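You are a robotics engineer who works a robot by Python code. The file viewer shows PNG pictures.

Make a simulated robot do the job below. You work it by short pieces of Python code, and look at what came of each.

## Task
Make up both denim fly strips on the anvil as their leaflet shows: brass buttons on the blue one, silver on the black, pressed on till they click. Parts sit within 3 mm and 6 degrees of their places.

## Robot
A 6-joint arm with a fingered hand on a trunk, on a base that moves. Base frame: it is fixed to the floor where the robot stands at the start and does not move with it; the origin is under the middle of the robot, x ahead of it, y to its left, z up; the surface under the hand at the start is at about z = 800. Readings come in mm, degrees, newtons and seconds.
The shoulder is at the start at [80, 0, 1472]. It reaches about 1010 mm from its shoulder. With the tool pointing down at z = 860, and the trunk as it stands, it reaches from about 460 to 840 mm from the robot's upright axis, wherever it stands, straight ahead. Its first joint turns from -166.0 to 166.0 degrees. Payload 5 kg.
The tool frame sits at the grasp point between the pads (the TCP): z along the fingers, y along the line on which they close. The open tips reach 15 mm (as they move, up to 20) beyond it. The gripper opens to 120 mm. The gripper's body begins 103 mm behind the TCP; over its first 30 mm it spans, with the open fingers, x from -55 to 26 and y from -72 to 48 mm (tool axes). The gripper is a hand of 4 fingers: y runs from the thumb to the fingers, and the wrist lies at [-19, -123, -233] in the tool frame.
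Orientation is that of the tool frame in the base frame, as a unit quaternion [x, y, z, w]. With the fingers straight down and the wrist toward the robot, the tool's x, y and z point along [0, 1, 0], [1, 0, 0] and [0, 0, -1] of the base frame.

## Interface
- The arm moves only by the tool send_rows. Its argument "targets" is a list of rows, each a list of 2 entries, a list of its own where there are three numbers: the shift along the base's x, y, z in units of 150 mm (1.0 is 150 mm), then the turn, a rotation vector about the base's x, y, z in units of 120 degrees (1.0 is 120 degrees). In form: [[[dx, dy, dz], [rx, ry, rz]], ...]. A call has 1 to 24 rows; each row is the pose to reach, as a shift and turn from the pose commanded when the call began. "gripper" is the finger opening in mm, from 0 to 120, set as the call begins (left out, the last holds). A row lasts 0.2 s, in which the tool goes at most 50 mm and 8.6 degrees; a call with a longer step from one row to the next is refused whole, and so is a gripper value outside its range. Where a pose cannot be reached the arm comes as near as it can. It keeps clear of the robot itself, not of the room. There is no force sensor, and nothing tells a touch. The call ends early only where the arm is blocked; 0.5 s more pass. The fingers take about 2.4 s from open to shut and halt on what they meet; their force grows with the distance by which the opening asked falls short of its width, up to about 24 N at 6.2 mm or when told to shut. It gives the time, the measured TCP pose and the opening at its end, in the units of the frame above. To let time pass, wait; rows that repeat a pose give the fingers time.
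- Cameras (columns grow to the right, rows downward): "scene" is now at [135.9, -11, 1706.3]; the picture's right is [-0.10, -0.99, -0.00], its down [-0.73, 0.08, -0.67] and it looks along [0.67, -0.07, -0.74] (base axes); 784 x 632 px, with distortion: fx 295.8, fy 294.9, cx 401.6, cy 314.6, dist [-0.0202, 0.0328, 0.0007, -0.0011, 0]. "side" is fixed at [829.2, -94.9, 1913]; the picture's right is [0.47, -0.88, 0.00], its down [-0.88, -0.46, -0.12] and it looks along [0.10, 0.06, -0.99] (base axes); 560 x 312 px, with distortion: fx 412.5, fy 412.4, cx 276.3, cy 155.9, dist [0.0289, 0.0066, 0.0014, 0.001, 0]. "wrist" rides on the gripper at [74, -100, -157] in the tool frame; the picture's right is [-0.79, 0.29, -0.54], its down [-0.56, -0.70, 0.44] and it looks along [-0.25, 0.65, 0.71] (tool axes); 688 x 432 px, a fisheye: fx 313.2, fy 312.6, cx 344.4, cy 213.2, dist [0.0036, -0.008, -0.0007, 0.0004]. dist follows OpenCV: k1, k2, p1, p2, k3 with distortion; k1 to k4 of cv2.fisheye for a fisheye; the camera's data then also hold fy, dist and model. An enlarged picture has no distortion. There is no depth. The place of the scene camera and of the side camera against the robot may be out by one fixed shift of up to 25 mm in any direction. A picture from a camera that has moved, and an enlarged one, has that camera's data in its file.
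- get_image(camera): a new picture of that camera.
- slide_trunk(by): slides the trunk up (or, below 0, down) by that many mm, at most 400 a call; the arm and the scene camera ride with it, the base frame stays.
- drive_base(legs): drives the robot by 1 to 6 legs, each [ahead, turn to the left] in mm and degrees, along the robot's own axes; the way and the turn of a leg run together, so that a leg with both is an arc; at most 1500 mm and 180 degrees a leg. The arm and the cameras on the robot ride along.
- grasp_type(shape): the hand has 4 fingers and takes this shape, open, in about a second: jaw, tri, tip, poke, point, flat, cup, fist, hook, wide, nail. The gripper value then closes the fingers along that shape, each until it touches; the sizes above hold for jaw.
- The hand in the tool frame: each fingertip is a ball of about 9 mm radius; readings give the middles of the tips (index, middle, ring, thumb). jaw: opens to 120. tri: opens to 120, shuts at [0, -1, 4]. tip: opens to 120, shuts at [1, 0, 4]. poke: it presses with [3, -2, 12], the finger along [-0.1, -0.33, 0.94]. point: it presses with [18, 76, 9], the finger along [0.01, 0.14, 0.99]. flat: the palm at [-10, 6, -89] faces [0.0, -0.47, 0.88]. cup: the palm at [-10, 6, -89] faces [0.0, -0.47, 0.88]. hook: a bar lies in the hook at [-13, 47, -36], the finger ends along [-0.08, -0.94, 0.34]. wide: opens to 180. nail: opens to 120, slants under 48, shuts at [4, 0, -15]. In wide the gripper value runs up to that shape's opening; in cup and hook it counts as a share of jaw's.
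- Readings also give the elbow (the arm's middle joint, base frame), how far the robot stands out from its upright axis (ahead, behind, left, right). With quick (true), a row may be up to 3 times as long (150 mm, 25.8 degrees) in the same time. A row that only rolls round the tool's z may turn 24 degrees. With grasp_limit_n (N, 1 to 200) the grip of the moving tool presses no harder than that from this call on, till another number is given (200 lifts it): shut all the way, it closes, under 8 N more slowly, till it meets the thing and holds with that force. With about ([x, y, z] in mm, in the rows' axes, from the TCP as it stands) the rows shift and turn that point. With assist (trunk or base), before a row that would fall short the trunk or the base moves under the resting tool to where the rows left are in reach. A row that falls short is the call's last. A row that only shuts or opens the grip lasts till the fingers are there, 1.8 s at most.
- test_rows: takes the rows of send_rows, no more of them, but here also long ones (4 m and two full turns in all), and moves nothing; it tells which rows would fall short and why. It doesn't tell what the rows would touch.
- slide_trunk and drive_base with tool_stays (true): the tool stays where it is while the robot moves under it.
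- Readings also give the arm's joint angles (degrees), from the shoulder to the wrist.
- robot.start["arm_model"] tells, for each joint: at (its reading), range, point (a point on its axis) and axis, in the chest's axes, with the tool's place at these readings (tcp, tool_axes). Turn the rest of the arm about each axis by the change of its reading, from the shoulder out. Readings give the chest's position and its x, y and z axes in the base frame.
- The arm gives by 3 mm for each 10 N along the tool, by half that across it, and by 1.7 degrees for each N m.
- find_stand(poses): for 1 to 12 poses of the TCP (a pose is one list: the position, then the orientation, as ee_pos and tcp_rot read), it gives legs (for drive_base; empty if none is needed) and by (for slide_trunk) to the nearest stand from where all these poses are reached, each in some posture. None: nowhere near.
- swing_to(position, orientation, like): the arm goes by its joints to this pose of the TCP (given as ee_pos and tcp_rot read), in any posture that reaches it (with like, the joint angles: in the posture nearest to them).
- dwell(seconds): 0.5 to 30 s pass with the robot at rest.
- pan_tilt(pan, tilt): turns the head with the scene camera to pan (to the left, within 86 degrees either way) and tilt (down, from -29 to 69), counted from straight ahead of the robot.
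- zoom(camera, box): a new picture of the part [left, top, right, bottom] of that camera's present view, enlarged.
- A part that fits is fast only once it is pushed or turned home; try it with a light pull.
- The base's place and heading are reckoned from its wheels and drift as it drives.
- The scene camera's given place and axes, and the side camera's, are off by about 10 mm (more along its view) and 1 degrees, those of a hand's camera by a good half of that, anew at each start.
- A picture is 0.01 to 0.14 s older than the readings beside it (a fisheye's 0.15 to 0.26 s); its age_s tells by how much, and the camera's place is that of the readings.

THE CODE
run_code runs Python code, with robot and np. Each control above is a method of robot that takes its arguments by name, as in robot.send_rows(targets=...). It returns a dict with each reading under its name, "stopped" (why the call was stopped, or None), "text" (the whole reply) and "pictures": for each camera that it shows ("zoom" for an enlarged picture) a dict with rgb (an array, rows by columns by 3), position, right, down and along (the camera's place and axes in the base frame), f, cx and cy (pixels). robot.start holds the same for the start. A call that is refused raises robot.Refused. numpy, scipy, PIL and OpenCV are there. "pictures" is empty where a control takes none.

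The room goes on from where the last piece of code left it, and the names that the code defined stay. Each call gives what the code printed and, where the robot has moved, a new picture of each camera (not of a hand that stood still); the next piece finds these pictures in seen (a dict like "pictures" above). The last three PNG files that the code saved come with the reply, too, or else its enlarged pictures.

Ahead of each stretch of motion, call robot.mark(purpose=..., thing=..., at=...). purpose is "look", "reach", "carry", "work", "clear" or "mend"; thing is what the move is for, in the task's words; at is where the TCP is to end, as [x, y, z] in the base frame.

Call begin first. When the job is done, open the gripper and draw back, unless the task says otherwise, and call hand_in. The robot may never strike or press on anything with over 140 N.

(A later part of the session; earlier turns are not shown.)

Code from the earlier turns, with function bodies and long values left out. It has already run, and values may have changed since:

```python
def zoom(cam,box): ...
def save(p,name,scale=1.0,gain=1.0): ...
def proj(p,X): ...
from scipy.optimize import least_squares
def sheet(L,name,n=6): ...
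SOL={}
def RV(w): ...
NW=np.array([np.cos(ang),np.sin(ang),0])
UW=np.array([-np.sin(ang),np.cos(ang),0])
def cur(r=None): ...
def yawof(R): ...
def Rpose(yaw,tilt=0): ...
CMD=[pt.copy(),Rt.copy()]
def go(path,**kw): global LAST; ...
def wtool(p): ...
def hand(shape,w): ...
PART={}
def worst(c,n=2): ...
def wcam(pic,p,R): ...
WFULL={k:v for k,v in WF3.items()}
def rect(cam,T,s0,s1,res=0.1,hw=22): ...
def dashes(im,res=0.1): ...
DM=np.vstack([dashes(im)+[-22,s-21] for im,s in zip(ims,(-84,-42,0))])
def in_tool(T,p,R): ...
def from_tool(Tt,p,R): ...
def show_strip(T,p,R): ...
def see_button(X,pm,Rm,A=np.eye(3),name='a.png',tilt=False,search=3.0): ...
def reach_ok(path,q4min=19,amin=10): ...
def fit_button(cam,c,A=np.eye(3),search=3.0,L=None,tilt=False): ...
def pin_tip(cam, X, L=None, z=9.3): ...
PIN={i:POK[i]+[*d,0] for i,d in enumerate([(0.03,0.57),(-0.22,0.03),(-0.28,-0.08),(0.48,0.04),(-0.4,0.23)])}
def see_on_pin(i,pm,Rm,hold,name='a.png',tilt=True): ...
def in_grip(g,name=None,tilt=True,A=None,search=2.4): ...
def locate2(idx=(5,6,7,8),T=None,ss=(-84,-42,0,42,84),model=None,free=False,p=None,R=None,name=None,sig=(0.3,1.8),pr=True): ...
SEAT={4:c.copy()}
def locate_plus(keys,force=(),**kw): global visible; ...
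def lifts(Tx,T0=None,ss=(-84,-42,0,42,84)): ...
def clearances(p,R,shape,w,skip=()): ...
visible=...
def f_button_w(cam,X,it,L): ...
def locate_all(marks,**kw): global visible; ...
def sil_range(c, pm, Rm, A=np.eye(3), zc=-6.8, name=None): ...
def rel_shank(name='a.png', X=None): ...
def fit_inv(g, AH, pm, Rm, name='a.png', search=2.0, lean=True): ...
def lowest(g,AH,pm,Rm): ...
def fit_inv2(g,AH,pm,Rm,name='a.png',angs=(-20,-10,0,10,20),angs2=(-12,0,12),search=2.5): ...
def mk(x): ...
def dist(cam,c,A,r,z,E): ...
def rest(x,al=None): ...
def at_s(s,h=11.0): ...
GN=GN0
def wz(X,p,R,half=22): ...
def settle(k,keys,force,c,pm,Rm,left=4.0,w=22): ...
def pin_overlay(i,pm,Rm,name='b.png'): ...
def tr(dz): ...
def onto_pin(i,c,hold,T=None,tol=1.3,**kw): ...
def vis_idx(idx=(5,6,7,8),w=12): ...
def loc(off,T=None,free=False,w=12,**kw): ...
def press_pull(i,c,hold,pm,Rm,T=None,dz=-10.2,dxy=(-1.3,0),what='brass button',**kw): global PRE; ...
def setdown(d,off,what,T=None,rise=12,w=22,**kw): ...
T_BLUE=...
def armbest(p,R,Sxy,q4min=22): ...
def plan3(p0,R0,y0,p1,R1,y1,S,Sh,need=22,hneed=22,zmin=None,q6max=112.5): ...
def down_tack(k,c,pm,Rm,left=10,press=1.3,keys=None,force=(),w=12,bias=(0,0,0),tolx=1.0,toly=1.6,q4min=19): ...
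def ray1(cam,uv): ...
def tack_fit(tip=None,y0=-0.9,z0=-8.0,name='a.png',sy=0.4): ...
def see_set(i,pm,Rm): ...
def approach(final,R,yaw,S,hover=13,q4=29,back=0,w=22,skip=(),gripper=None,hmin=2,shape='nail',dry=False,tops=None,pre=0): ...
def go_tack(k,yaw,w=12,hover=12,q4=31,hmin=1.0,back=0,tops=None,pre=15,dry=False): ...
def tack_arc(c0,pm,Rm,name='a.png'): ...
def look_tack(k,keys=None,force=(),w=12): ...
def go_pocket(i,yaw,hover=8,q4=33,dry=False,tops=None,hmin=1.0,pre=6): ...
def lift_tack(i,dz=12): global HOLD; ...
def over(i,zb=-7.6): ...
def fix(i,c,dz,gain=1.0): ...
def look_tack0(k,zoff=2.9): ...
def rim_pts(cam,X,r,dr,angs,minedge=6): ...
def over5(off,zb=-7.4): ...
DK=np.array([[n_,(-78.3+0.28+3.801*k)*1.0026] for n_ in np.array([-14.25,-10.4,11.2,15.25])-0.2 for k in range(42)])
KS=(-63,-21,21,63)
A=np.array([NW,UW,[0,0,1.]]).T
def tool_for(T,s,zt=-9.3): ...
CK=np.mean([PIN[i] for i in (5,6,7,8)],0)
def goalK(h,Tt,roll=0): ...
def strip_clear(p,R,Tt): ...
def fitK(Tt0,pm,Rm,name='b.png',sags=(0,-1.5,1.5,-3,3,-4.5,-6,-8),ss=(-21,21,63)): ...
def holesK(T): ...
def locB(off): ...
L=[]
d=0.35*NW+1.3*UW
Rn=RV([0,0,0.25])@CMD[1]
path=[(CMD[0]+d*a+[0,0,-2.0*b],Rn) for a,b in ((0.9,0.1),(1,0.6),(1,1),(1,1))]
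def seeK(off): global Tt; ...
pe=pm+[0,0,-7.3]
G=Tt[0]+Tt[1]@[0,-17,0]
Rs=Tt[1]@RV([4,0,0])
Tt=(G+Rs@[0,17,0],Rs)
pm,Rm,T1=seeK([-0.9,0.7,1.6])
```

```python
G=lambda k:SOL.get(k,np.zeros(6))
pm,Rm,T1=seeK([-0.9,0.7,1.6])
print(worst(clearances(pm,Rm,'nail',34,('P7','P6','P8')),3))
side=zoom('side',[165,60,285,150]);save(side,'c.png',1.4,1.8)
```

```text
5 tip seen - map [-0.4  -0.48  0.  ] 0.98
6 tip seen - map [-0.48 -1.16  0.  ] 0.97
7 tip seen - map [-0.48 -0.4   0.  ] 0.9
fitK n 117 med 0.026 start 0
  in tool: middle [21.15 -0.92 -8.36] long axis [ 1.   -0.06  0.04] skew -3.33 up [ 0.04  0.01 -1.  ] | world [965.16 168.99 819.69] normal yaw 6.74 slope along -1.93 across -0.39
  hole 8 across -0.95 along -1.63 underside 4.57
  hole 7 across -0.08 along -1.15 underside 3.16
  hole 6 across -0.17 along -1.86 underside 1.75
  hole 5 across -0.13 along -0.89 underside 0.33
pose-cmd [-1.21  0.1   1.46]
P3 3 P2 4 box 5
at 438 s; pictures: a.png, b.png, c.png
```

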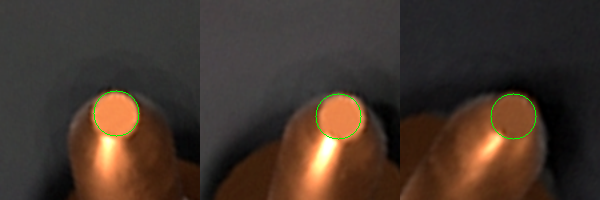

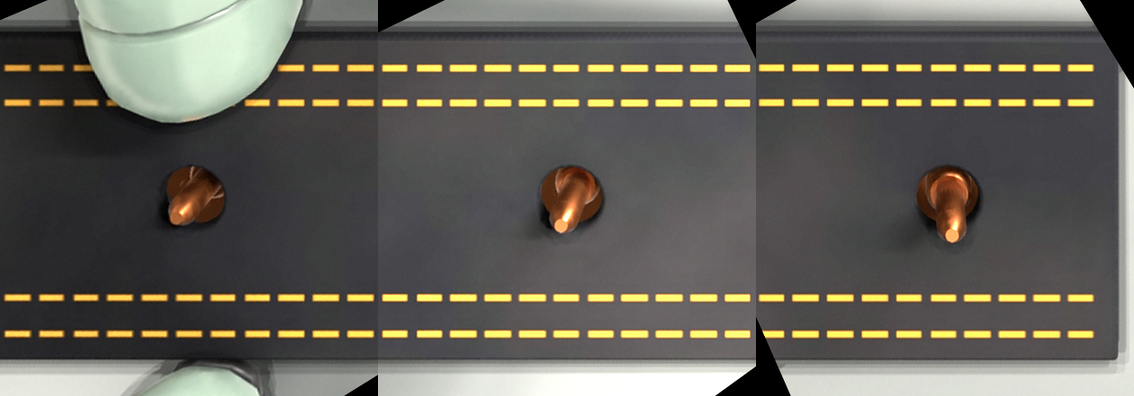

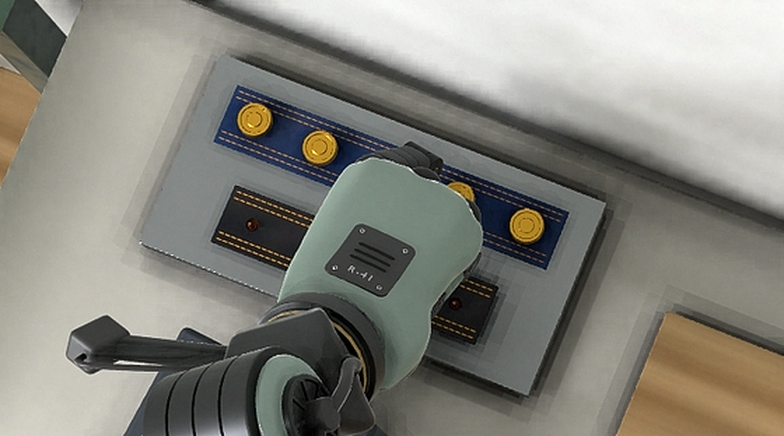

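```python
go([(CMD[0]+0.7*UW+[0,0,-1.0],CMD[1])]*2)
robot.mark(purpose='clear',thing='black denim strip on its tacks',at=(CMD[0]+[0,0,30]).tolist())
go([(CMD[0],CMD[1])]*2,gripper=35)
pm,Rm,_=locate2(idx=[],p=CMD[0]+[-0.9,0.4,1.5],R=cur()[1],ss=(-84,-42,0),sig=(0.2,1.5))
Tt=in_tool((CK+[0,0,2]-0.5*UW,A),pm,Rm);pm,Rm,T1=seeK(pm-CMD[0])
```

```text
t 438.6 pos [969.  151.4 809.6] err [0.5  2.83 0.81] rot err [-0.11  0.05 -0.21] width 29.4 stopped None chest z 1551.7 q [-18.8, 33.3, 0.0, 29.7, -27.4, -30.9, 43.3]
  tips [4.0, 24.5, -14.5] [3.0, -25.8, -15.9]
t 439.9 pos [968.9 151.4 809.6] err [0.4  2.83 0.81] rot err [-0.11  0.05 -0.05] width 35.1 stopped None chest z 1551.7 q [-18.8, 33.3, 0.0, 29.7, -27.4, -30.9, 43.2]
  tips [4.4, 27.5, -13.0] [3.7, -27.1, -15.6]
rims [] dashes [27, 33, 22] corr [-0.07  0.05 -0.04 -0.06  0.12  0.03] sd [0.64 0.65 0.16] strip change [-0.    0.    0.11 -0.01  0.03 -0.  ] med 0.11
5 tip seen - map [-0.24 -0.4   0.  ] 0.98
6 tip seen - map [-0.36 -1.12  0.  ] 0.97
7 tip seen - map [-0.8 -0.4  0. ] 0.91
fitK n 118 med 0.023 start 0
  in tool: middle [20.69 -1.22 -6.58] long axis [ 1.   -0.07  0.  ] skew -3.89 up [ 0.  0. -1.] | world [965.14 169.67 816.9 ] normal yaw 7.26 slope along -0.01 across 0.07
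  hole 8 across -0.29 along -0.92 underside -0.33
  hole 7 across 0.19 along -0.41 underside -0.33
  hole 6 across -0.28 along -1.11 underside -0.33
  hole 5 across -0.63 along -0.11 underside -0.34
pose-cmd [-0.89  0.56  1.44]
at 440 s; pictures: scene, wrist, side, a.png, b.png
```

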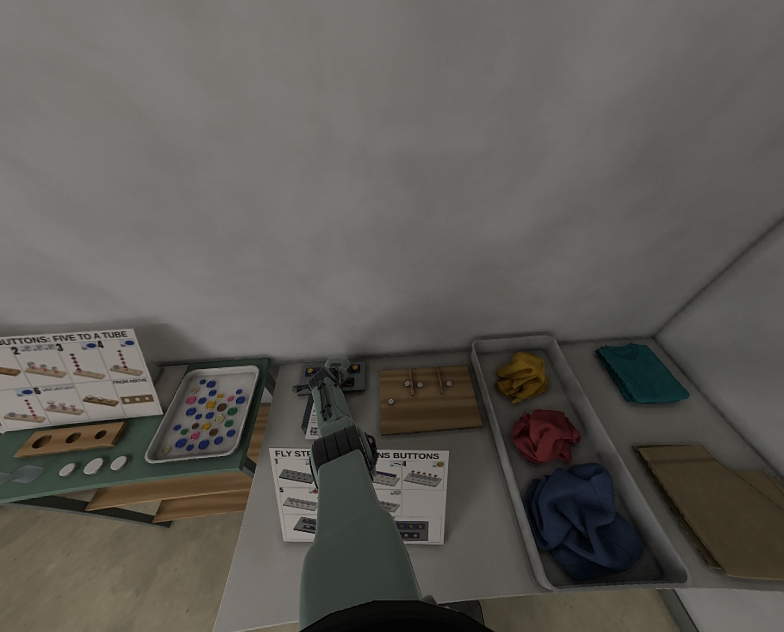

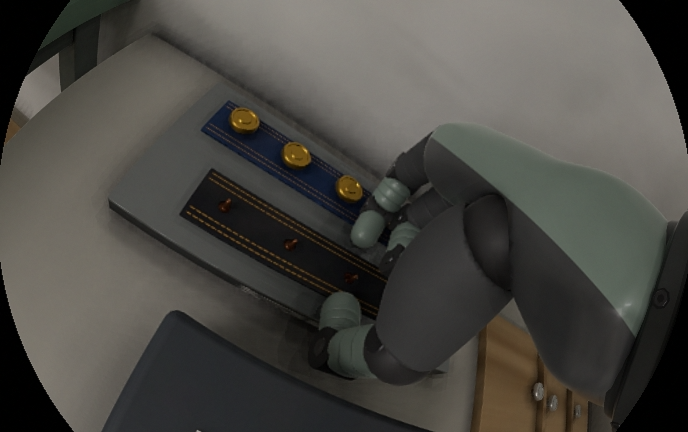

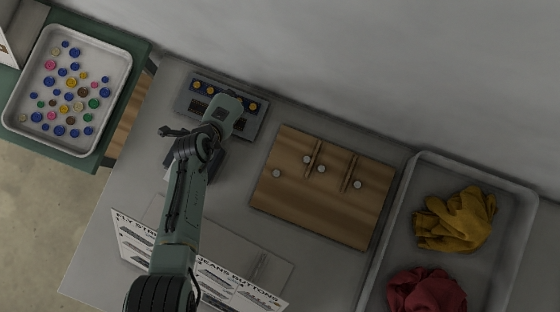

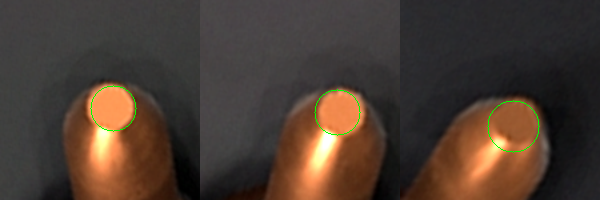

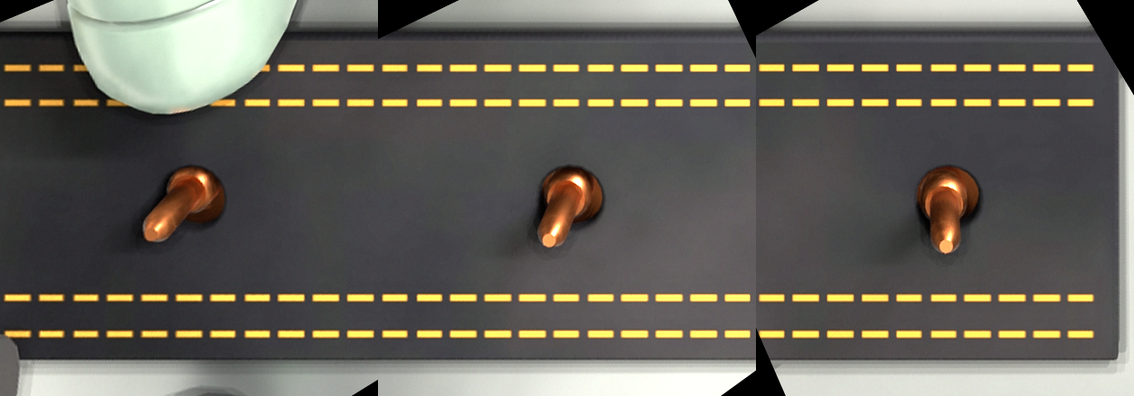

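```python
bias=np.array([0.35,0.4,0]);T_BLACK=(T1[0]+bias,T1[1]);T_BLACK0=T_BLACK
PIN[6]=PIN[6]+[0,-0.72,0];PIN[5]=PIN[5]+[0.05,0,0];PIN[7]=PIN[7]+[-0.2,0,0]
print(GN,SEAT)
```

```text
[  4.2  -0.9 -10.9] {4: array([1031.26,   93.77,  826.46]), 3: array([1026.45,  135.56,  826.45]), 2: array([1021.45,  176.77,  826.45]), 0: array([1011.94,  259.45,  826.44]), 1: array([1015.25,  218.45,  826.44])}
at 440 s; pictures: none, as the robot has not moved
```

```python
def locate3(off,free=False,w=12,sig=(0.25,1.5),coarse=True,pr=True):
    p,R=CMD[0]+np.array(off,float),cur()[1];S=hand('nail',w)
    if coarse:
        D=[]
        for i in sorted(SEAT,key=lambda i:np.linalg.norm(SEAT[i]-p-R@[45,0,0])):
            if np.linalg.norm((SEAT[i]-p)[:2])>15 and visible(SEAT[i],p,R,S,rad=7):
                q=wz(SEAT[i],p,R,32)
                if q is None: continue
                c_,s_=fit_button(wcam(q,p,R),SEAT[i],search=3.6)
                if s_>0.45: D.append(c_-SEAT[i])
                if len(D)==2: break
        if D: p=p-np.mean(D,0)
        if pr: print('coarse',np.round(D,1).tolist())
    p0,R0=p.copy(),R.copy();tiles=[]
    for b,(T,M,ss) in enumerate(((T_BLUE,DM,(-84,-42,0,42,84)),(T_BLACK,DK,KS))):
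        for s in ss:
            X=T[0]+T[1]@[0,s,0]
            if any(visible(X+T[1]@[n_,d_,0],p,R,S,rad=1) for n_ in(-13,13) for d_ in(-14,0,14)):
                q=wz(X,p,R,42)
                if q is not None: tiles.append((b,M,s,q))
    x=np.zeros(12);pri=np.array([*[sig[0]]*3,*[sig[1]]*3,*([3,3,0.5,1,1,3] if free else [0.03,0.03,0.3,0.6,0.6,0.05])])
    def mk(x): return p0+x[3:6],RV(x[:3])@R0,(T_BLUE,(T_BLACK[0]+T_BLACK[1]@x[9:12],T_BLACK[1]@RV(x[6:9])))
    for it in range(4):
        p,R,TT_=mk(x);obs=[]
        for b,M,s,q in tiles:
            c_=wcam(q,p,R);T=TT_[b];d=dashes(rect(c_,T,s-21,s+21))+[-22,s-21]
            if not len(d): continue
            D=np.linalg.norm(d[:,None]-M[None],axis=2);j=D.argmin(1);ok=D.min(1)<(1.75 if it<3 else 0.6)
            if ok.any(): obs.append((b,q,M[j[ok]],proj(c_,T[0]+np.c_[d[ok],np.zeros(ok.sum())]@T[1].T)))
        def res(x):
            pp,RR,TT_=mk(x)
            return np.concatenate([((proj(wcam(q,pp,RR),TT_[b][0]+np.c_[M,np.zeros(len(M))]@TT_[b][1].T)-uv)/q['f']*200).ravel()/0.15 for b,q,M,uv in obs]+[x/pri])
        f=least_squares(res,x,loss='soft_l1',f_scale=0.8);x=f.x
    p,R,TT_=mk(x);sd=np.sqrt(np.diag(np.linalg.inv(f.jac.T@f.jac)))
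    if pr: print('dashes',[('bk'[o[0]],len(o[2])) for o in obs],'corr',x[:6],'sd',sd[3:6],'black change',x[6:],'med %.2f'%np.median(np.abs(f.fun[:-12])),'pose-cmd',p-CMD[0])
    return p,R,TT_[1]
pm,Rm,Tx=locate3([-1.2,1.5,1.5],w=35);print(lifts(Tx,T_BLACK,KS))
def go_button(k,yaw,hover=10,q4=30,dry=False,pre=16,tops=None,hmin=1.5):
    R=Rpose(yaw,0);final=PART[k]+[0,0,9]-R@GN
    if not dry: robot.mark(purpose='reach',thing='silver button on the board',at=final.tolist())
    return approach(final-[-1.2,1.3,0],R,yaw,hand('nail',26),hover=hover,q4=q4,w=22,skip=(k,),gripper=22,hmin=hmin,tops=tops,pre=pre,dry=dry)
path,Sh=go_button('S3',18,dry=True,pre=20)
print([(np.round(p).astype(int).tolist(),round(yawof(R))) for p,R in path])
```

```text
coarse [[-0.2, 1.0, 0.0], [-0.2, 0.8, 0.0]]
dashes [('b', 27), ('b', 33), ('b', 22), ('k', 5), ('k', 34), ('k', 44), ('k', 40)] corr [-0.08  0.08 -0.12  0.13  0.03 -0.06] sd [0.08 0.04 0.07] black change [-0.    0.   -0.07 -0.31 -0.3  -0.02] med 0.14 pose-cmd [-0.85  0.62  1.44]
[-0.01, -0.02, -0.03, -0.04]
plan3 pen 0 arm 13 hand 28 q4 30 q6 49
  trunk 1555 rows 16 arm 13 (0, 'P2', 10.4) mid 50 drop 0 True
hover arm [39. 30.] final rib2 12 tub 51 S2 85
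[([968, 149, 819], 3), ([968, 149, 829], 3), ([971, 135, 840], 6), ([976, 107, 857], 9), ([981, 71, 869], 13), ([985, 32, 874], 15), ([987, -7, 876], 17), ([989, -46, 875], 17), ([989, -85, 874], 18), ([989, -124, 872], 18), ([989, -163, 868], 18), ([987, -201, 859], 18), ([985, -236, 842], 18), ([984, -255, 827], 18), ([983, -262, 820], 18), ([983, -262, 820], 18)]
at 440 s; pictures: 2105_zoom.png, 2106_zoom.png, 2107_zoom.png
```

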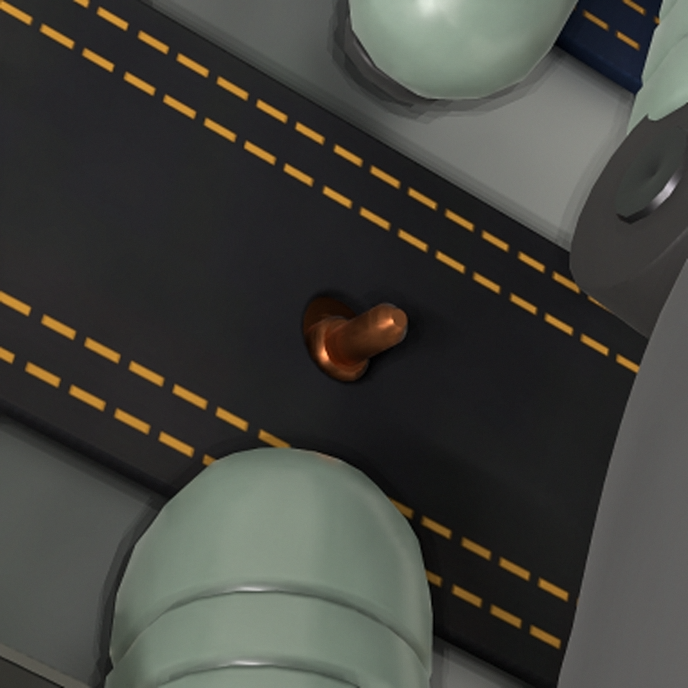

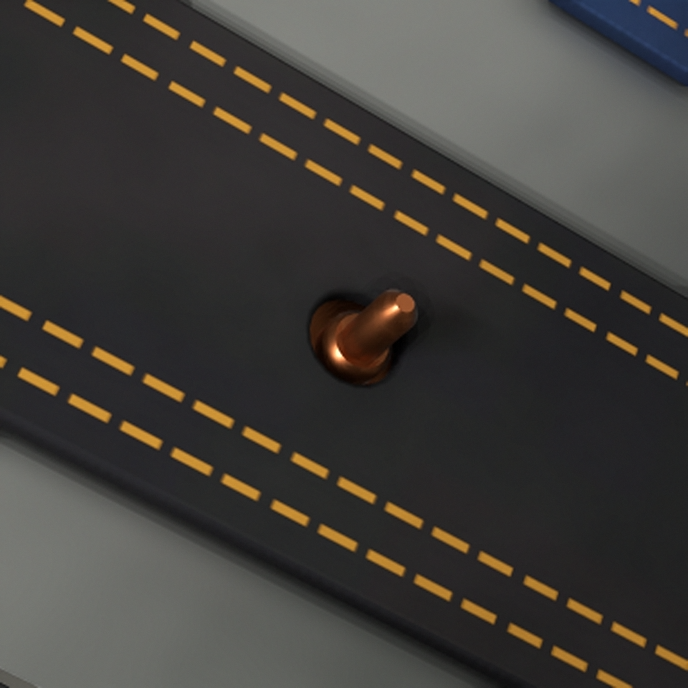

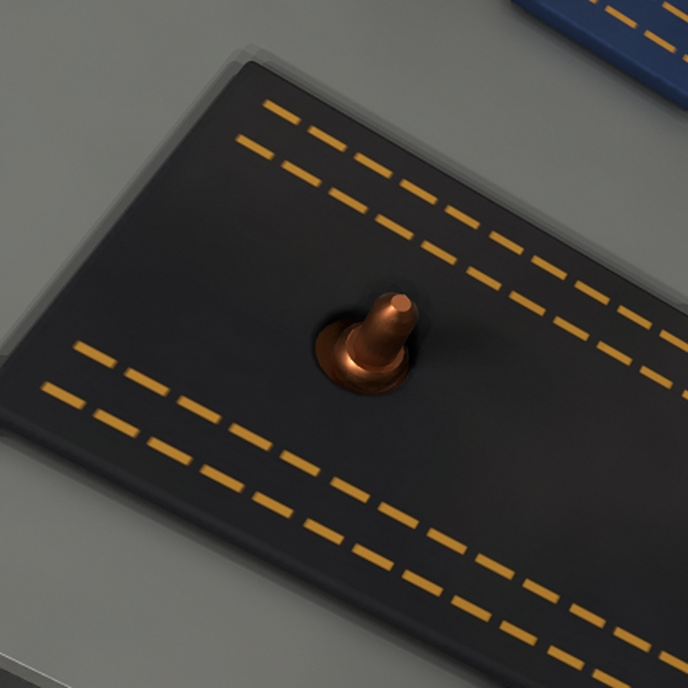

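```python
T_BLUE=(T_BLUE[0]+bias,T_BLUE[1])
for i in SEAT: SEAT[i]=SEAT[i]+bias
go_button('S3',18,pre=20,tops=(1558.5,),q4=29)
pm,Rm=locate_plus(['S0','S1','S2'],shape='nail',w=22,nmax=12);c=see_button(PART['S3']+[0,0,9],pm,Rm);print('to go',(c-Rm@GN)-pm,pm-CMD[0])
```

```text
plan3 pen 0 arm 17 hand 30 q4 27 q6 48
  trunk 1558 rows 16 arm 17 (0, 'box', 11.7) mid 47 drop 0 True
hover arm [45. 27.] final rib2 12 tub 51 S2 85
trunk 7.2 pos [967.3, 148.7, 817.2] err [-1.2   0.13  1.21] chest z 1557.6 q [-18.8, 33.0, 0.0, 30.3, -27.1, -31.2, 42.8] None
(14, 16.9, [48, 46, 45, 46, 49, 52, 56, 62, 67, 74, 80, 85, 86, 86], 20)
t 444.8 pos [ 980.6 -259.9  820.1] err [-2.51  2.21  0.6 ] rot err [ 0.19 -0.13 -0.02] width 23.8 stopped None chest z 1557.6 q [29.0, 33.8, 0.0, 29.4, 37.2, -39.0, -63.3]
  tips [3.7, 19.3, -15.5] [3.8, -21.1, -17.4]
locate n 3 of 3 corr [-0.26  0.1   0.06  1.35 -2.02 -0.55] sd [0.69 0.3  0.97] rms 0.35
button - expected [0.2  0.09 0.  ] in tool [ 5.29 -0.36 -0.86] score 0.72
to go [  0.18   1.19 -10.04] [-1.17  0.18  0.05]
at 445 s; pictures: scene, wrist, side, a.png
```

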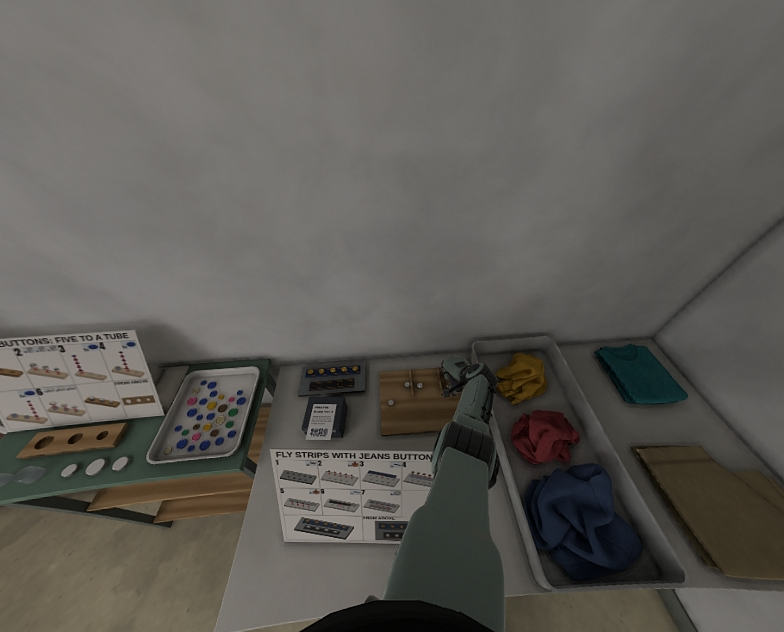

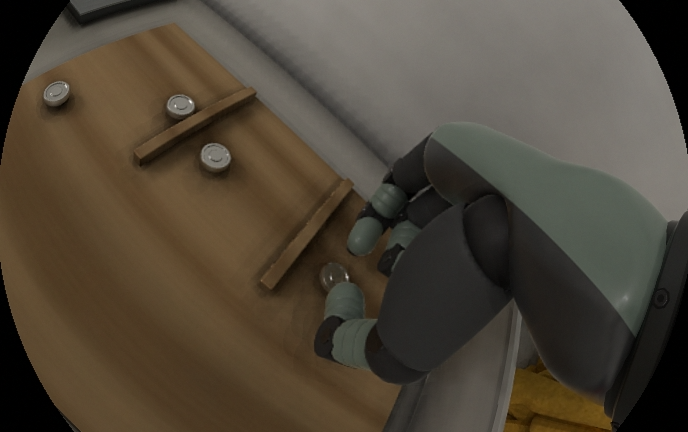

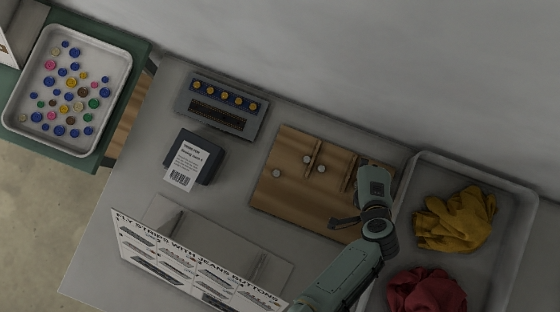

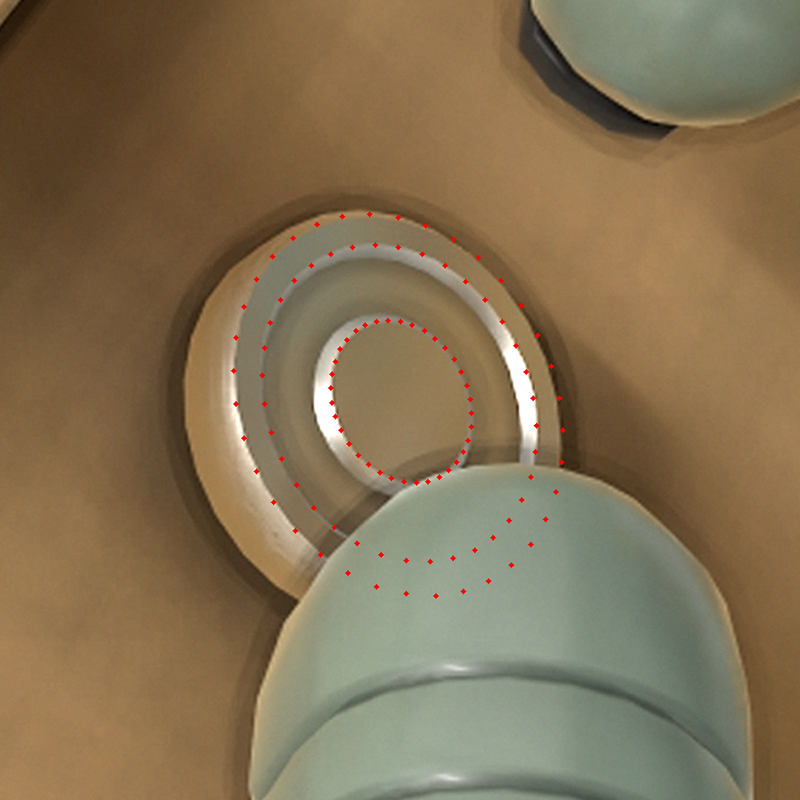

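```python
def look_b(k,force=None):
    keys=[q for q in PART];pm,Rm=locate_plus(keys,force=[k] if force is None else force,shape='nail',w=22,nmax=12);c=see_button(PART[k]+[0,0,9],pm,Rm);d=(c-Rm@GN)-pm;print('to go',d,'in tool',d@Rm,'pose-cmd',pm-CMD[0]);return pm,Rm,c,d
pm,Rm,c,d=look_b('S3')
path=[(CMD[0]+np.array([0.7*d[0]*a,0.7*d[1]*a,-4*b]),CMD[1]) for a,b in ((0.8,0.4),(1,0.85),(1,1),(1,1))];assert reach_ok(path);go(path)
pm,Rm,c,d=look_b('S3')
```

```text
locate n 4 of 4 corr [-0.29 -0.   -0.04  1.03 -2.12 -0.36] sd [0.29 0.1  0.4 ] rms 0.35
button - expected [ 0.05 -0.03  0.  ] in tool [ 5.22 -0.22 -0.68] score 0.74
to go [  0.35   1.16 -10.22] in tool [ 1.02  0.68 10.22] pose-cmd [-1.49  0.09  0.24]
reach: arm 48 q4 22..25 True
t 445.7 pos [ 983.9 -257.4  817.4] err [0.54 3.89 1.9 ] rot err [ 0.19 -0.13 -0.02] width 23.8 stopped None chest z 1557.6 q [28.8, 34.7, 0.0, 27.0, 38.3, -37.8, -64.6]
  tips [3.7, 19.3, -15.5] [3.8, -21.1, -17.4]
locate n 4 of 4 corr [-0.17  0.06  0.   -2.71 -2.18 -0.92] sd [0.29 0.1  0.39] rms 0.37
button - expected [ 0.01 -0.01  0.  ] in tool [ 2.79 -0.58 -3.92] score 0.62
to go [ 0.75 -1.24 -6.98] in tool [-1.41  0.32  6.98] pose-cmd [-2.17  1.71  0.98]
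at 446 s; pictures: scene, wrist, side, a.png
```

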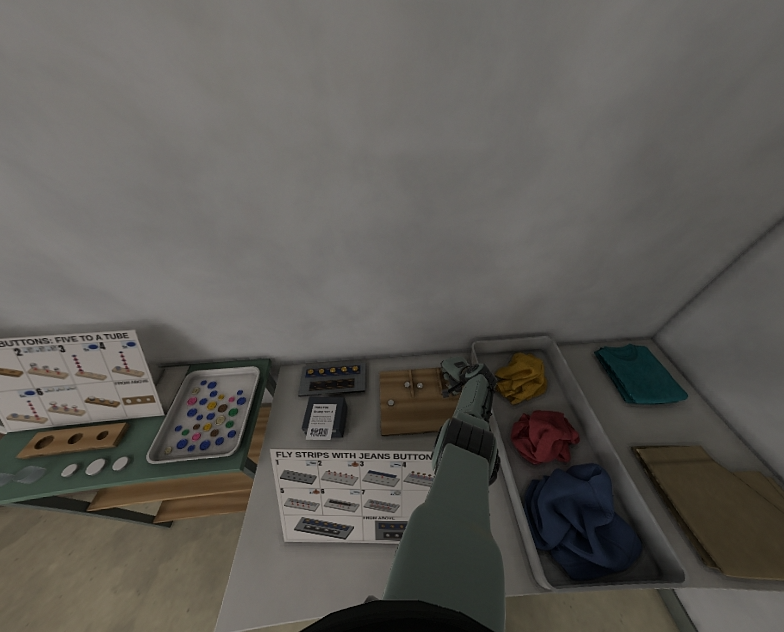

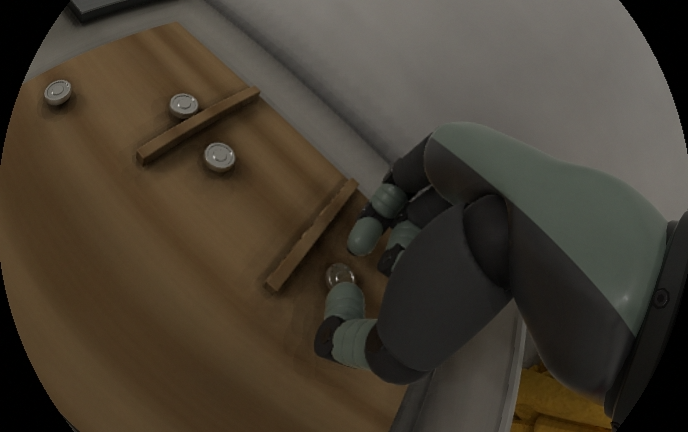

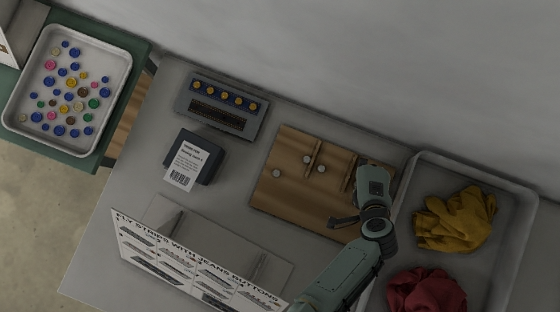

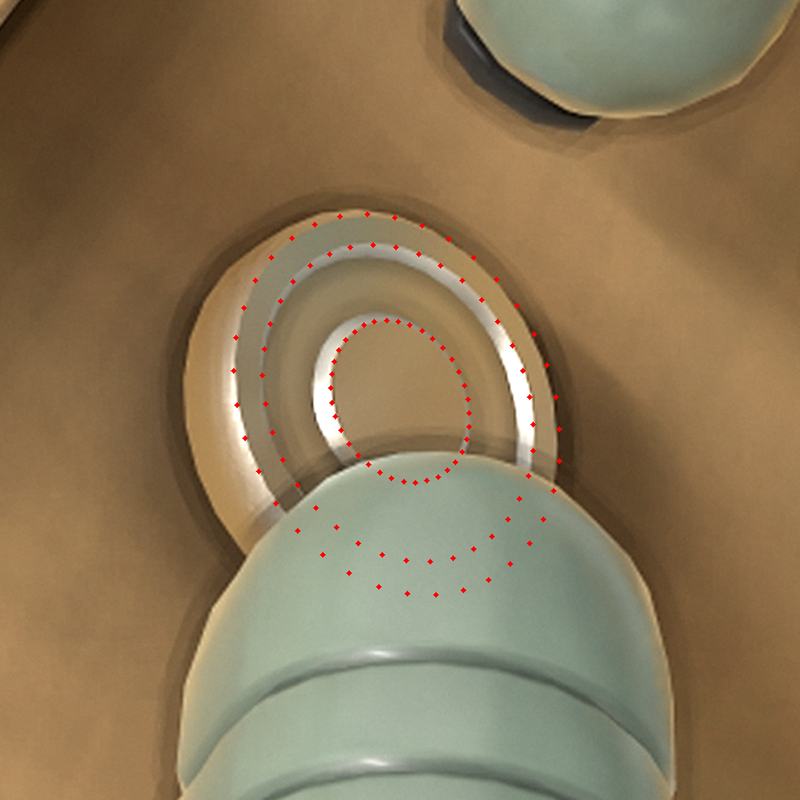

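```python
path=[(CMD[0]+np.array([0.4*a,-0.65*a,-0.5*b]),CMD[1]) for a,b in ((1,1),(1,1),(1,1))];assert reach_ok(path);go(path)
pm,Rm,c,d=look_b('S3');g=d@Rm
if abs(g[0])<1.1 and abs(g[1])<1.8:
    tr(d[2]);pm,Rm,c,d=look_b('S3')
```

```text
reach: arm 54 q4 21..21 True
t 446.4 pos [ 981.7 -259.3  815.7] err [-2.06  2.64  0.7 ] rot err [ 0.19 -0.13 -0.02] width 23.8 stopped None chest z 1557.6 q [28.9, 35.4, 0.0, 25.5, 39.0, -37.1, -65.6]
  tips [3.7, 19.3, -15.5] [3.8, -21.1, -17.4]
locate n 4 of 4 corr [-0.24 -0.    0.01  0.04 -1.54 -0.61] sd [0.29 0.1  0.39] rms 0.45
button - expected [ 0.01 -0.02  0.  ] in tool [ 4.15 -0.72 -5.32] score 0.69
to go [ 0.2   0.   -5.58] in tool [-0.05  0.18  5.58] pose-cmd [-2.02  1.1   0.09]
trunk -5.6 pos [983.0, -259.5, 811.3] err [-0.76  2.44  1.9 ] chest z 1553.8 q [28.9, 35.8, 0.0, 24.6, 39.5, -36.7, -66.2] None
locate n 4 of 4 corr [-0.25 -0.01  0.   -1.43 -1.27 -1.09] sd [0.29 0.1  0.38] rms 0.37
button - expected [0.08 0.04 0.  ] in tool [  4.05  -0.48 -10.2 ] score 0.77
to go [ 0.45 -0.02 -0.7 ] in tool [-0.15  0.42  0.7 ] pose-cmd [-2.19  1.18  0.81]
at 447 s; pictures: scene, wrist, side, a.png
```

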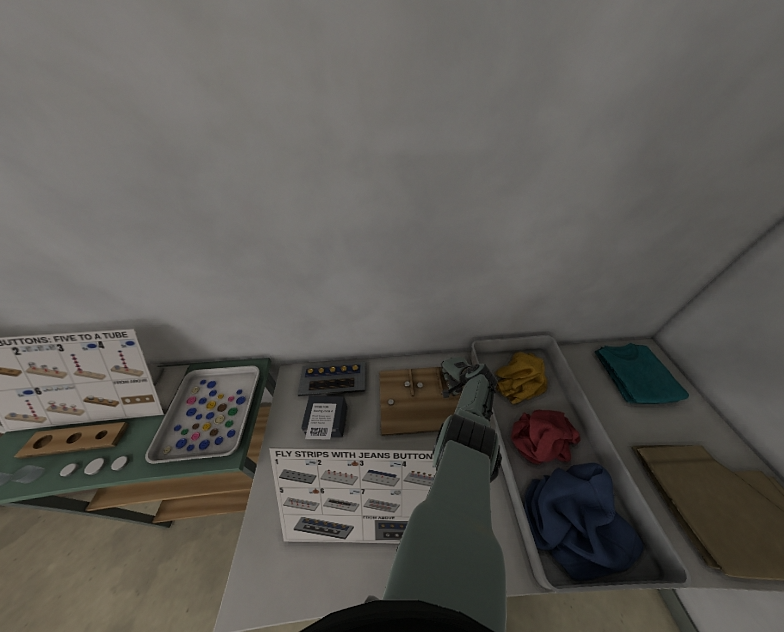

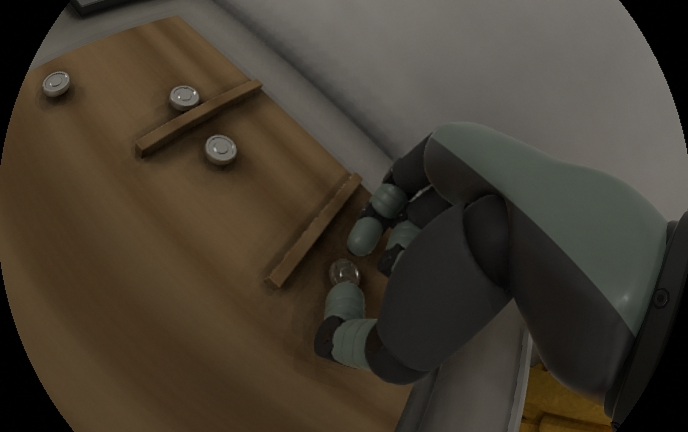

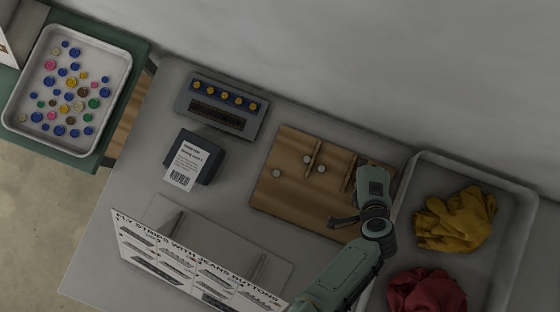

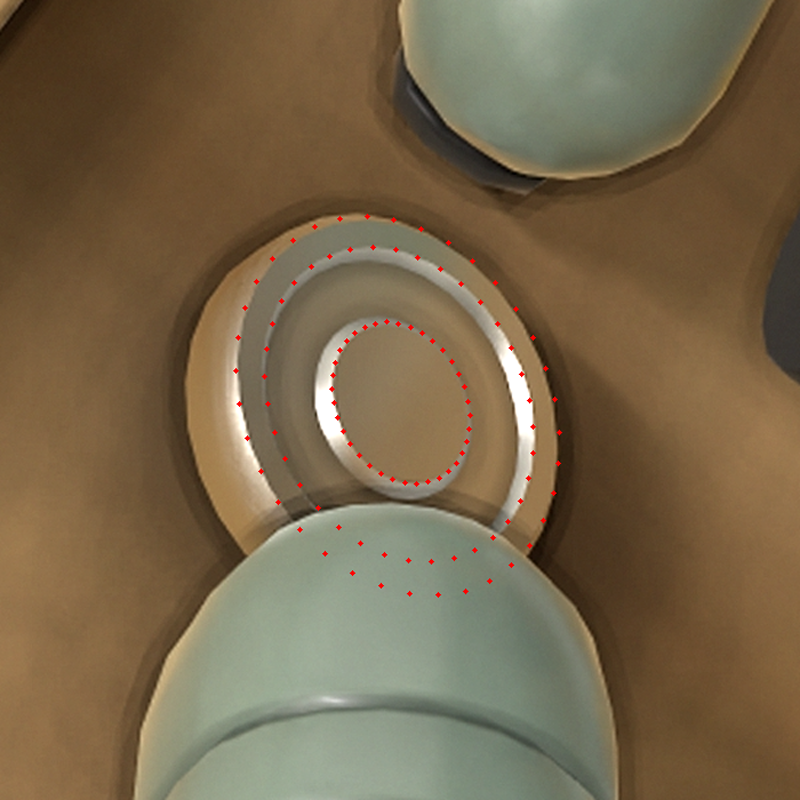

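```python
def grip_lift(k,c,pm,Rm,at,what,lim=4,lift=(2,6,12,16,16),dz=0):
    g0=(c-pm-[0,0,dz])@Rm
    go([(CMD[0]+[0,0,dz],CMD[1])]*2,gripper=0,grasp_limit_n=lim)
    g1,La=in_grip(g0)
    robot.mark(purpose='carry',thing=what,at=list(map(float,at)))
    go([(CMD[0]+[0,0,d],CMD[1]) for d in lift])
    g2,Lb=in_grip(g1);save(np.hstack([La,Lb]),'a.png',1)
    o=wtool(WFULL)['position'];d=g2-o;t=(g1[1]-o[1])/d[1];h=o+d*t;print('hold',h,'g1',g1,'g2',g2)
    return h
hold=grip_lift('S3',c,pm,Rm,PIN[5],'silver button onto its tack in the black strip',dz=-0.6)
def go_pin(i,yaw,hold,hover=10,q4=31,dry=False,tops=None,pre=0):
    R=Rpose(yaw,0);final=PIN[i]+[0,0,11.2]-R@hold
    if not dry: robot.mark(purpose='carry',thing='silver button onto its tack in the black strip',at=final.tolist())
    return approach(final-[-1.2,1.0,0],R,yaw,np.vstack([hand('nail',12),[[*(hold+[0,0,4]),10]]]),hover=hover,q4=q4,w=12,dry=dry,tops=tops,pre=pre)
PART.pop('S3')
for yaw in (18,26):
    try: path,Sh=go_pin(5,yaw,hold,dry=True);print([(np.round(p).astype(int).tolist(),round(yawof(R))) for p,R in path])
    except AssertionError as e: print('no',e)
```

```text
t 448.8 pos [ 983.4 -259.2  809.4] err [-0.36  2.74  0.6 ] rot err [ 0.19 -0.13 -0.02] width 12.9 stopped None chest z 1553.8 q [28.8, 35.9, 0.0, 24.1, 39.7, -36.5, -66.4]
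  tips [6.2, 14.5, -14.9] [3.1, -18.7, -17.5]
  free lean: shift [0.03 0.01] axis leans to x 0.7 y -0.4 deg score 0.54 -> 0.55
  t 448.8 in grip [  3.45  -1.59 -10.8 ] score 0.54
t 449.9 pos [ 981.7 -259.2  825.2] err [-2.06  2.74  0.4 ] rot err [ 0.19 -0.13 -0.02] width 11.8 stopped None chest z 1553.8 q [28.9, 31.9, 0.0, 34.9, 34.6, -41.9, -60.0]
  tips [6.2, 14.5, -14.9] [3.1, -17.8, -16.9]
  free lean: shift [-0.04  0.01] axis leans to x 1.8 y -0.8 deg score 0.43 -> 0.47
  t 449.9 in grip [  3.77  -1.78 -10.8 ] score 0.43
hold [  3.63  -1.59 -10.51] g1 [  3.45  -1.59 -10.8 ] g2 [  3.77  -1.78 -10.8 ]
plan3 pen 0 arm 22 hand 36 q4 31 q6 50
  trunk 1553 rows 15 arm 22 (14, 'box', 21.9) mid 42 drop 22 True
hover arm [22. 31.] final P0 8 box 11 P1 13
[([987, -249, 836], 18), ([992, -222, 854], 18), ([997, -186, 869], 18), ([1001, -149, 878], 18), ([1003, -110, 882], 18), ([1003, -71, 883], 18), ([1002, -33, 883], 18), ([999, 6, 881], 18), ([996, 45, 879], 18), ([991, 83, 876], 18), ([985, 121, 872], 18), ([978, 159, 866], 18), ([970, 196, 858], 18), ([964, 220, 851], 18), ([962, 228, 848], 18)]
plan3 pen 0 arm 22 hand 36 q4 31 q6 52
  trunk 1553 rows 15 arm 22 (14, 'box', 24.9) mid 46 drop 23 True
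hover arm [25. 31.] final P0 8 box 14 P1 17
[([986, -249, 836], 19), ([989, -221, 854], 21), ([993, -186, 869], 23), ([995, -149, 878], 24), ([996, -110, 882], 25), ([995, -71, 883], 25), ([994, -33, 882], 26), ([992, 6, 881], 26), ([989, 44, 878], 26), ([985, 82, 875], 26), ([980, 121, 871], 26), ([974, 159, 866], 26), ([968, 196, 858], 26), ([964, 220, 852], 26), ([962, 229, 849], 26)]
at 450 s; pictures: scene, wrist, side, a.png
```

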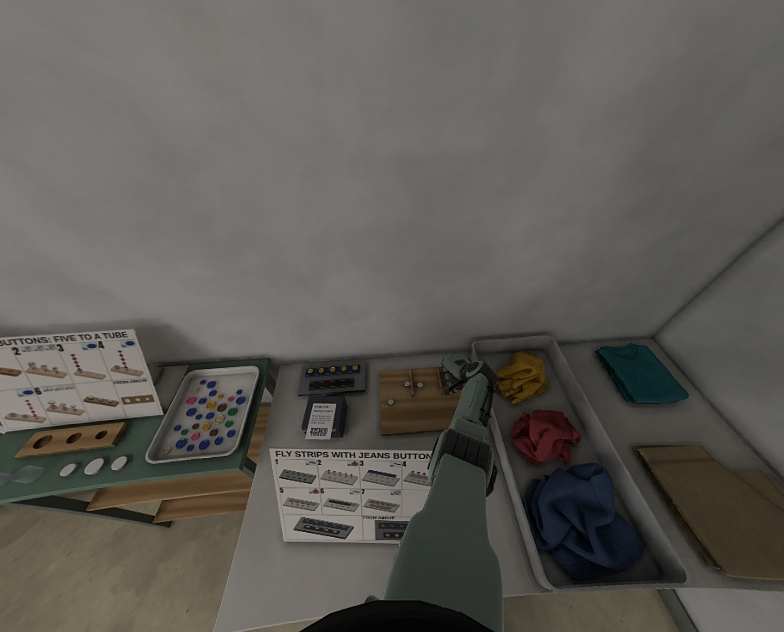

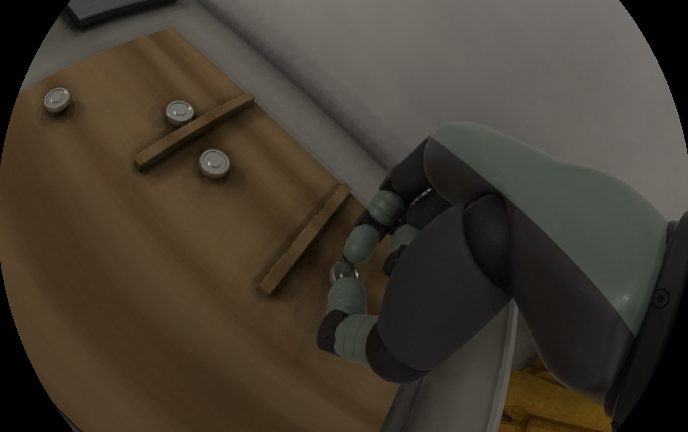

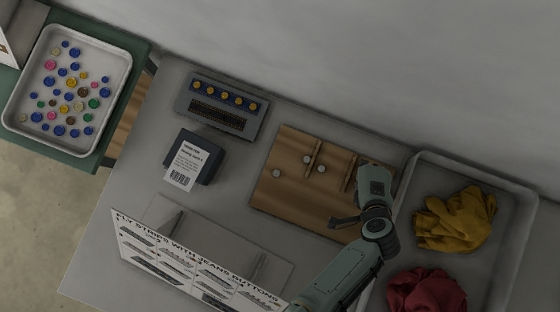

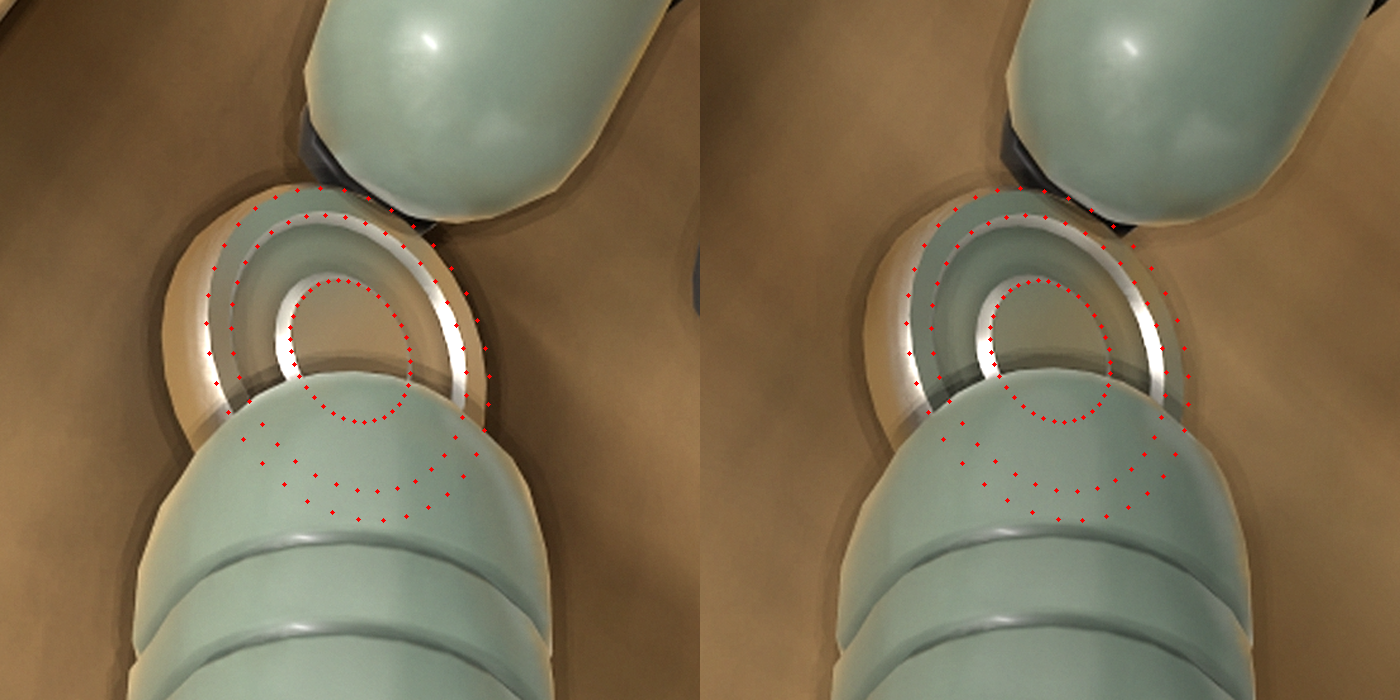

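```python
go_pin(5,20,hold,q4=30)
pm,Rm,Tx=locate3([-1.2,1.0,1.2]);c=see_on_pin(5,pm,Rm,hold)
```

```text
plan3 pen 0 arm 22 hand 36 q4 30 q6 50
  trunk 1553 rows 15 arm 22 (14, 'box', 21.9) mid 43 drop 20 True
hover arm [25. 30.] final P0 8 box 12 P1 14
(15, 22.4, [87, 79, 70, 62, 55, 50, 46, 44, 43, 44, 46, 48, 51, 53, 54], 22)
t 453.5 pos [961.6 231.4 847.4] err [-0.18  2.92  1.45] rot err [-0.07 -0.09  0.04] width 11.8 stopped None chest z 1553.8 q [-22.9, 36.2, 0.0, 31.2, -12.7, -31.4, 19.6]
  tips [6.2, 14.5, -14.9] [3.1, -17.8, -16.9]
trunk -20.0 pos [960.9, 233.2, 828.1] err [-0.88  4.72  2.15] chest z 1532.0 q [-22.9, 36.0, 0.0, 31.7, -12.4, -31.7, 19.4] None
coarse []
dashes [('b', 10), ('b', 3), ('k', 35), ('k', 19)] corr [-0.17 -0.04 -0.08 -3.31 -0.27  1.95] sd [0.25 0.12 0.21] black change [ 0.   -0.   -0.07 -4.02  0.12 -0.  ] med 0.13 pose-cmd [-4.51  0.73  3.15]
  free lean: shift [0.18 0.11] axis leans to x -3.7 y 4.2 deg score 0.20 -> 0.26
button top - pin base [-3.78 -0.17 24.37] in tool [  3.87  -1.99 -10.51] score 0.20 | pose - cmd [-4.51  0.73  3.15]
at 454 s; pictures: scene, wrist, side, a.png
```

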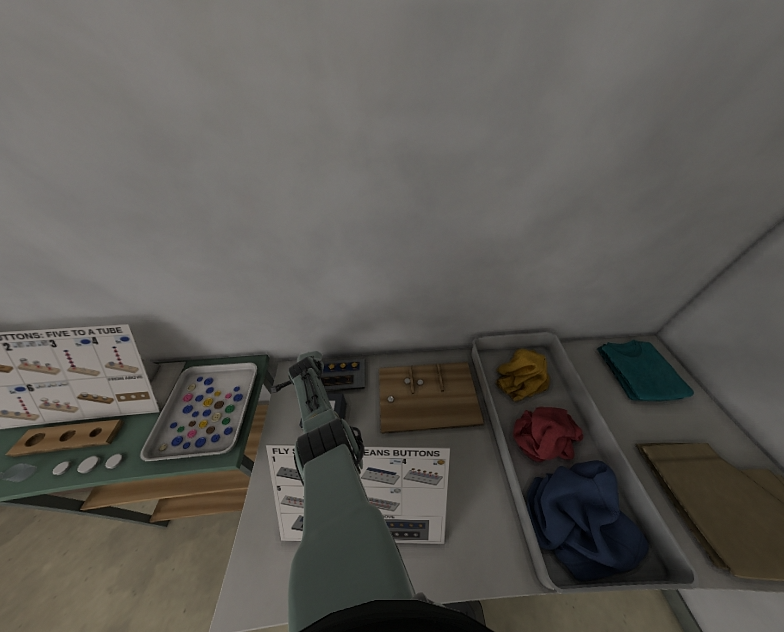

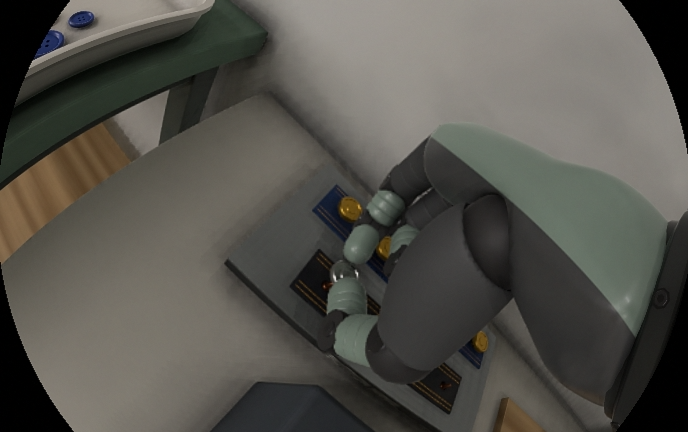

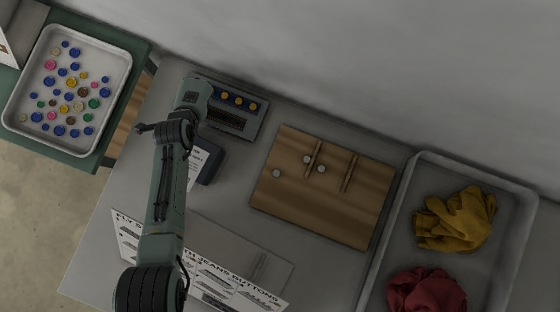

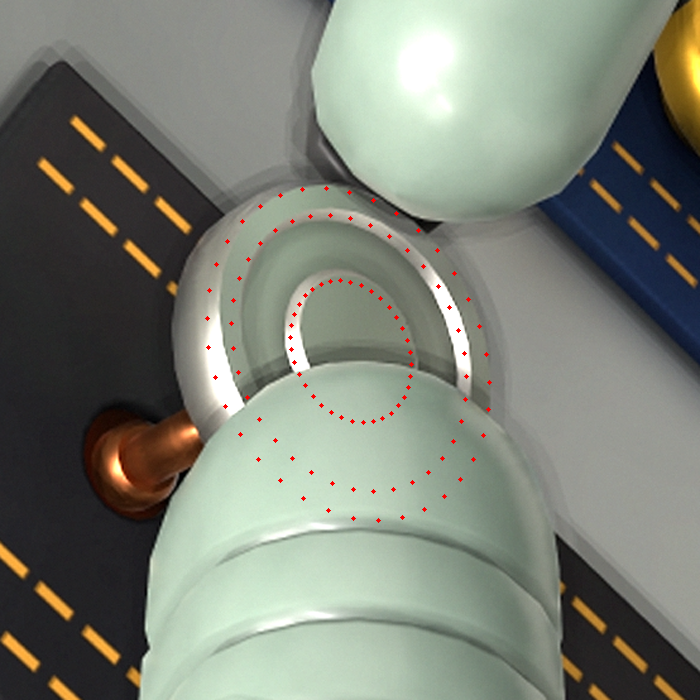

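```python
pm,Rm,Tx=locate3([-0.5,1.0,3.0]);pin_overlay(5,pm,Rm)
```

```text
coarse []
dashes [('b', 20), ('b', 8), ('k', 35), ('k', 19)] corr [-0.19 -0.03 -0.09  0.05  0.24  0.07] sd [0.17 0.08 0.17] black change [ 0.    0.   -0.07  0.03  0.15 -0.  ] med 0.10 pose-cmd [-0.45  1.24  3.07]
at 454 s; pictures: b.png
```

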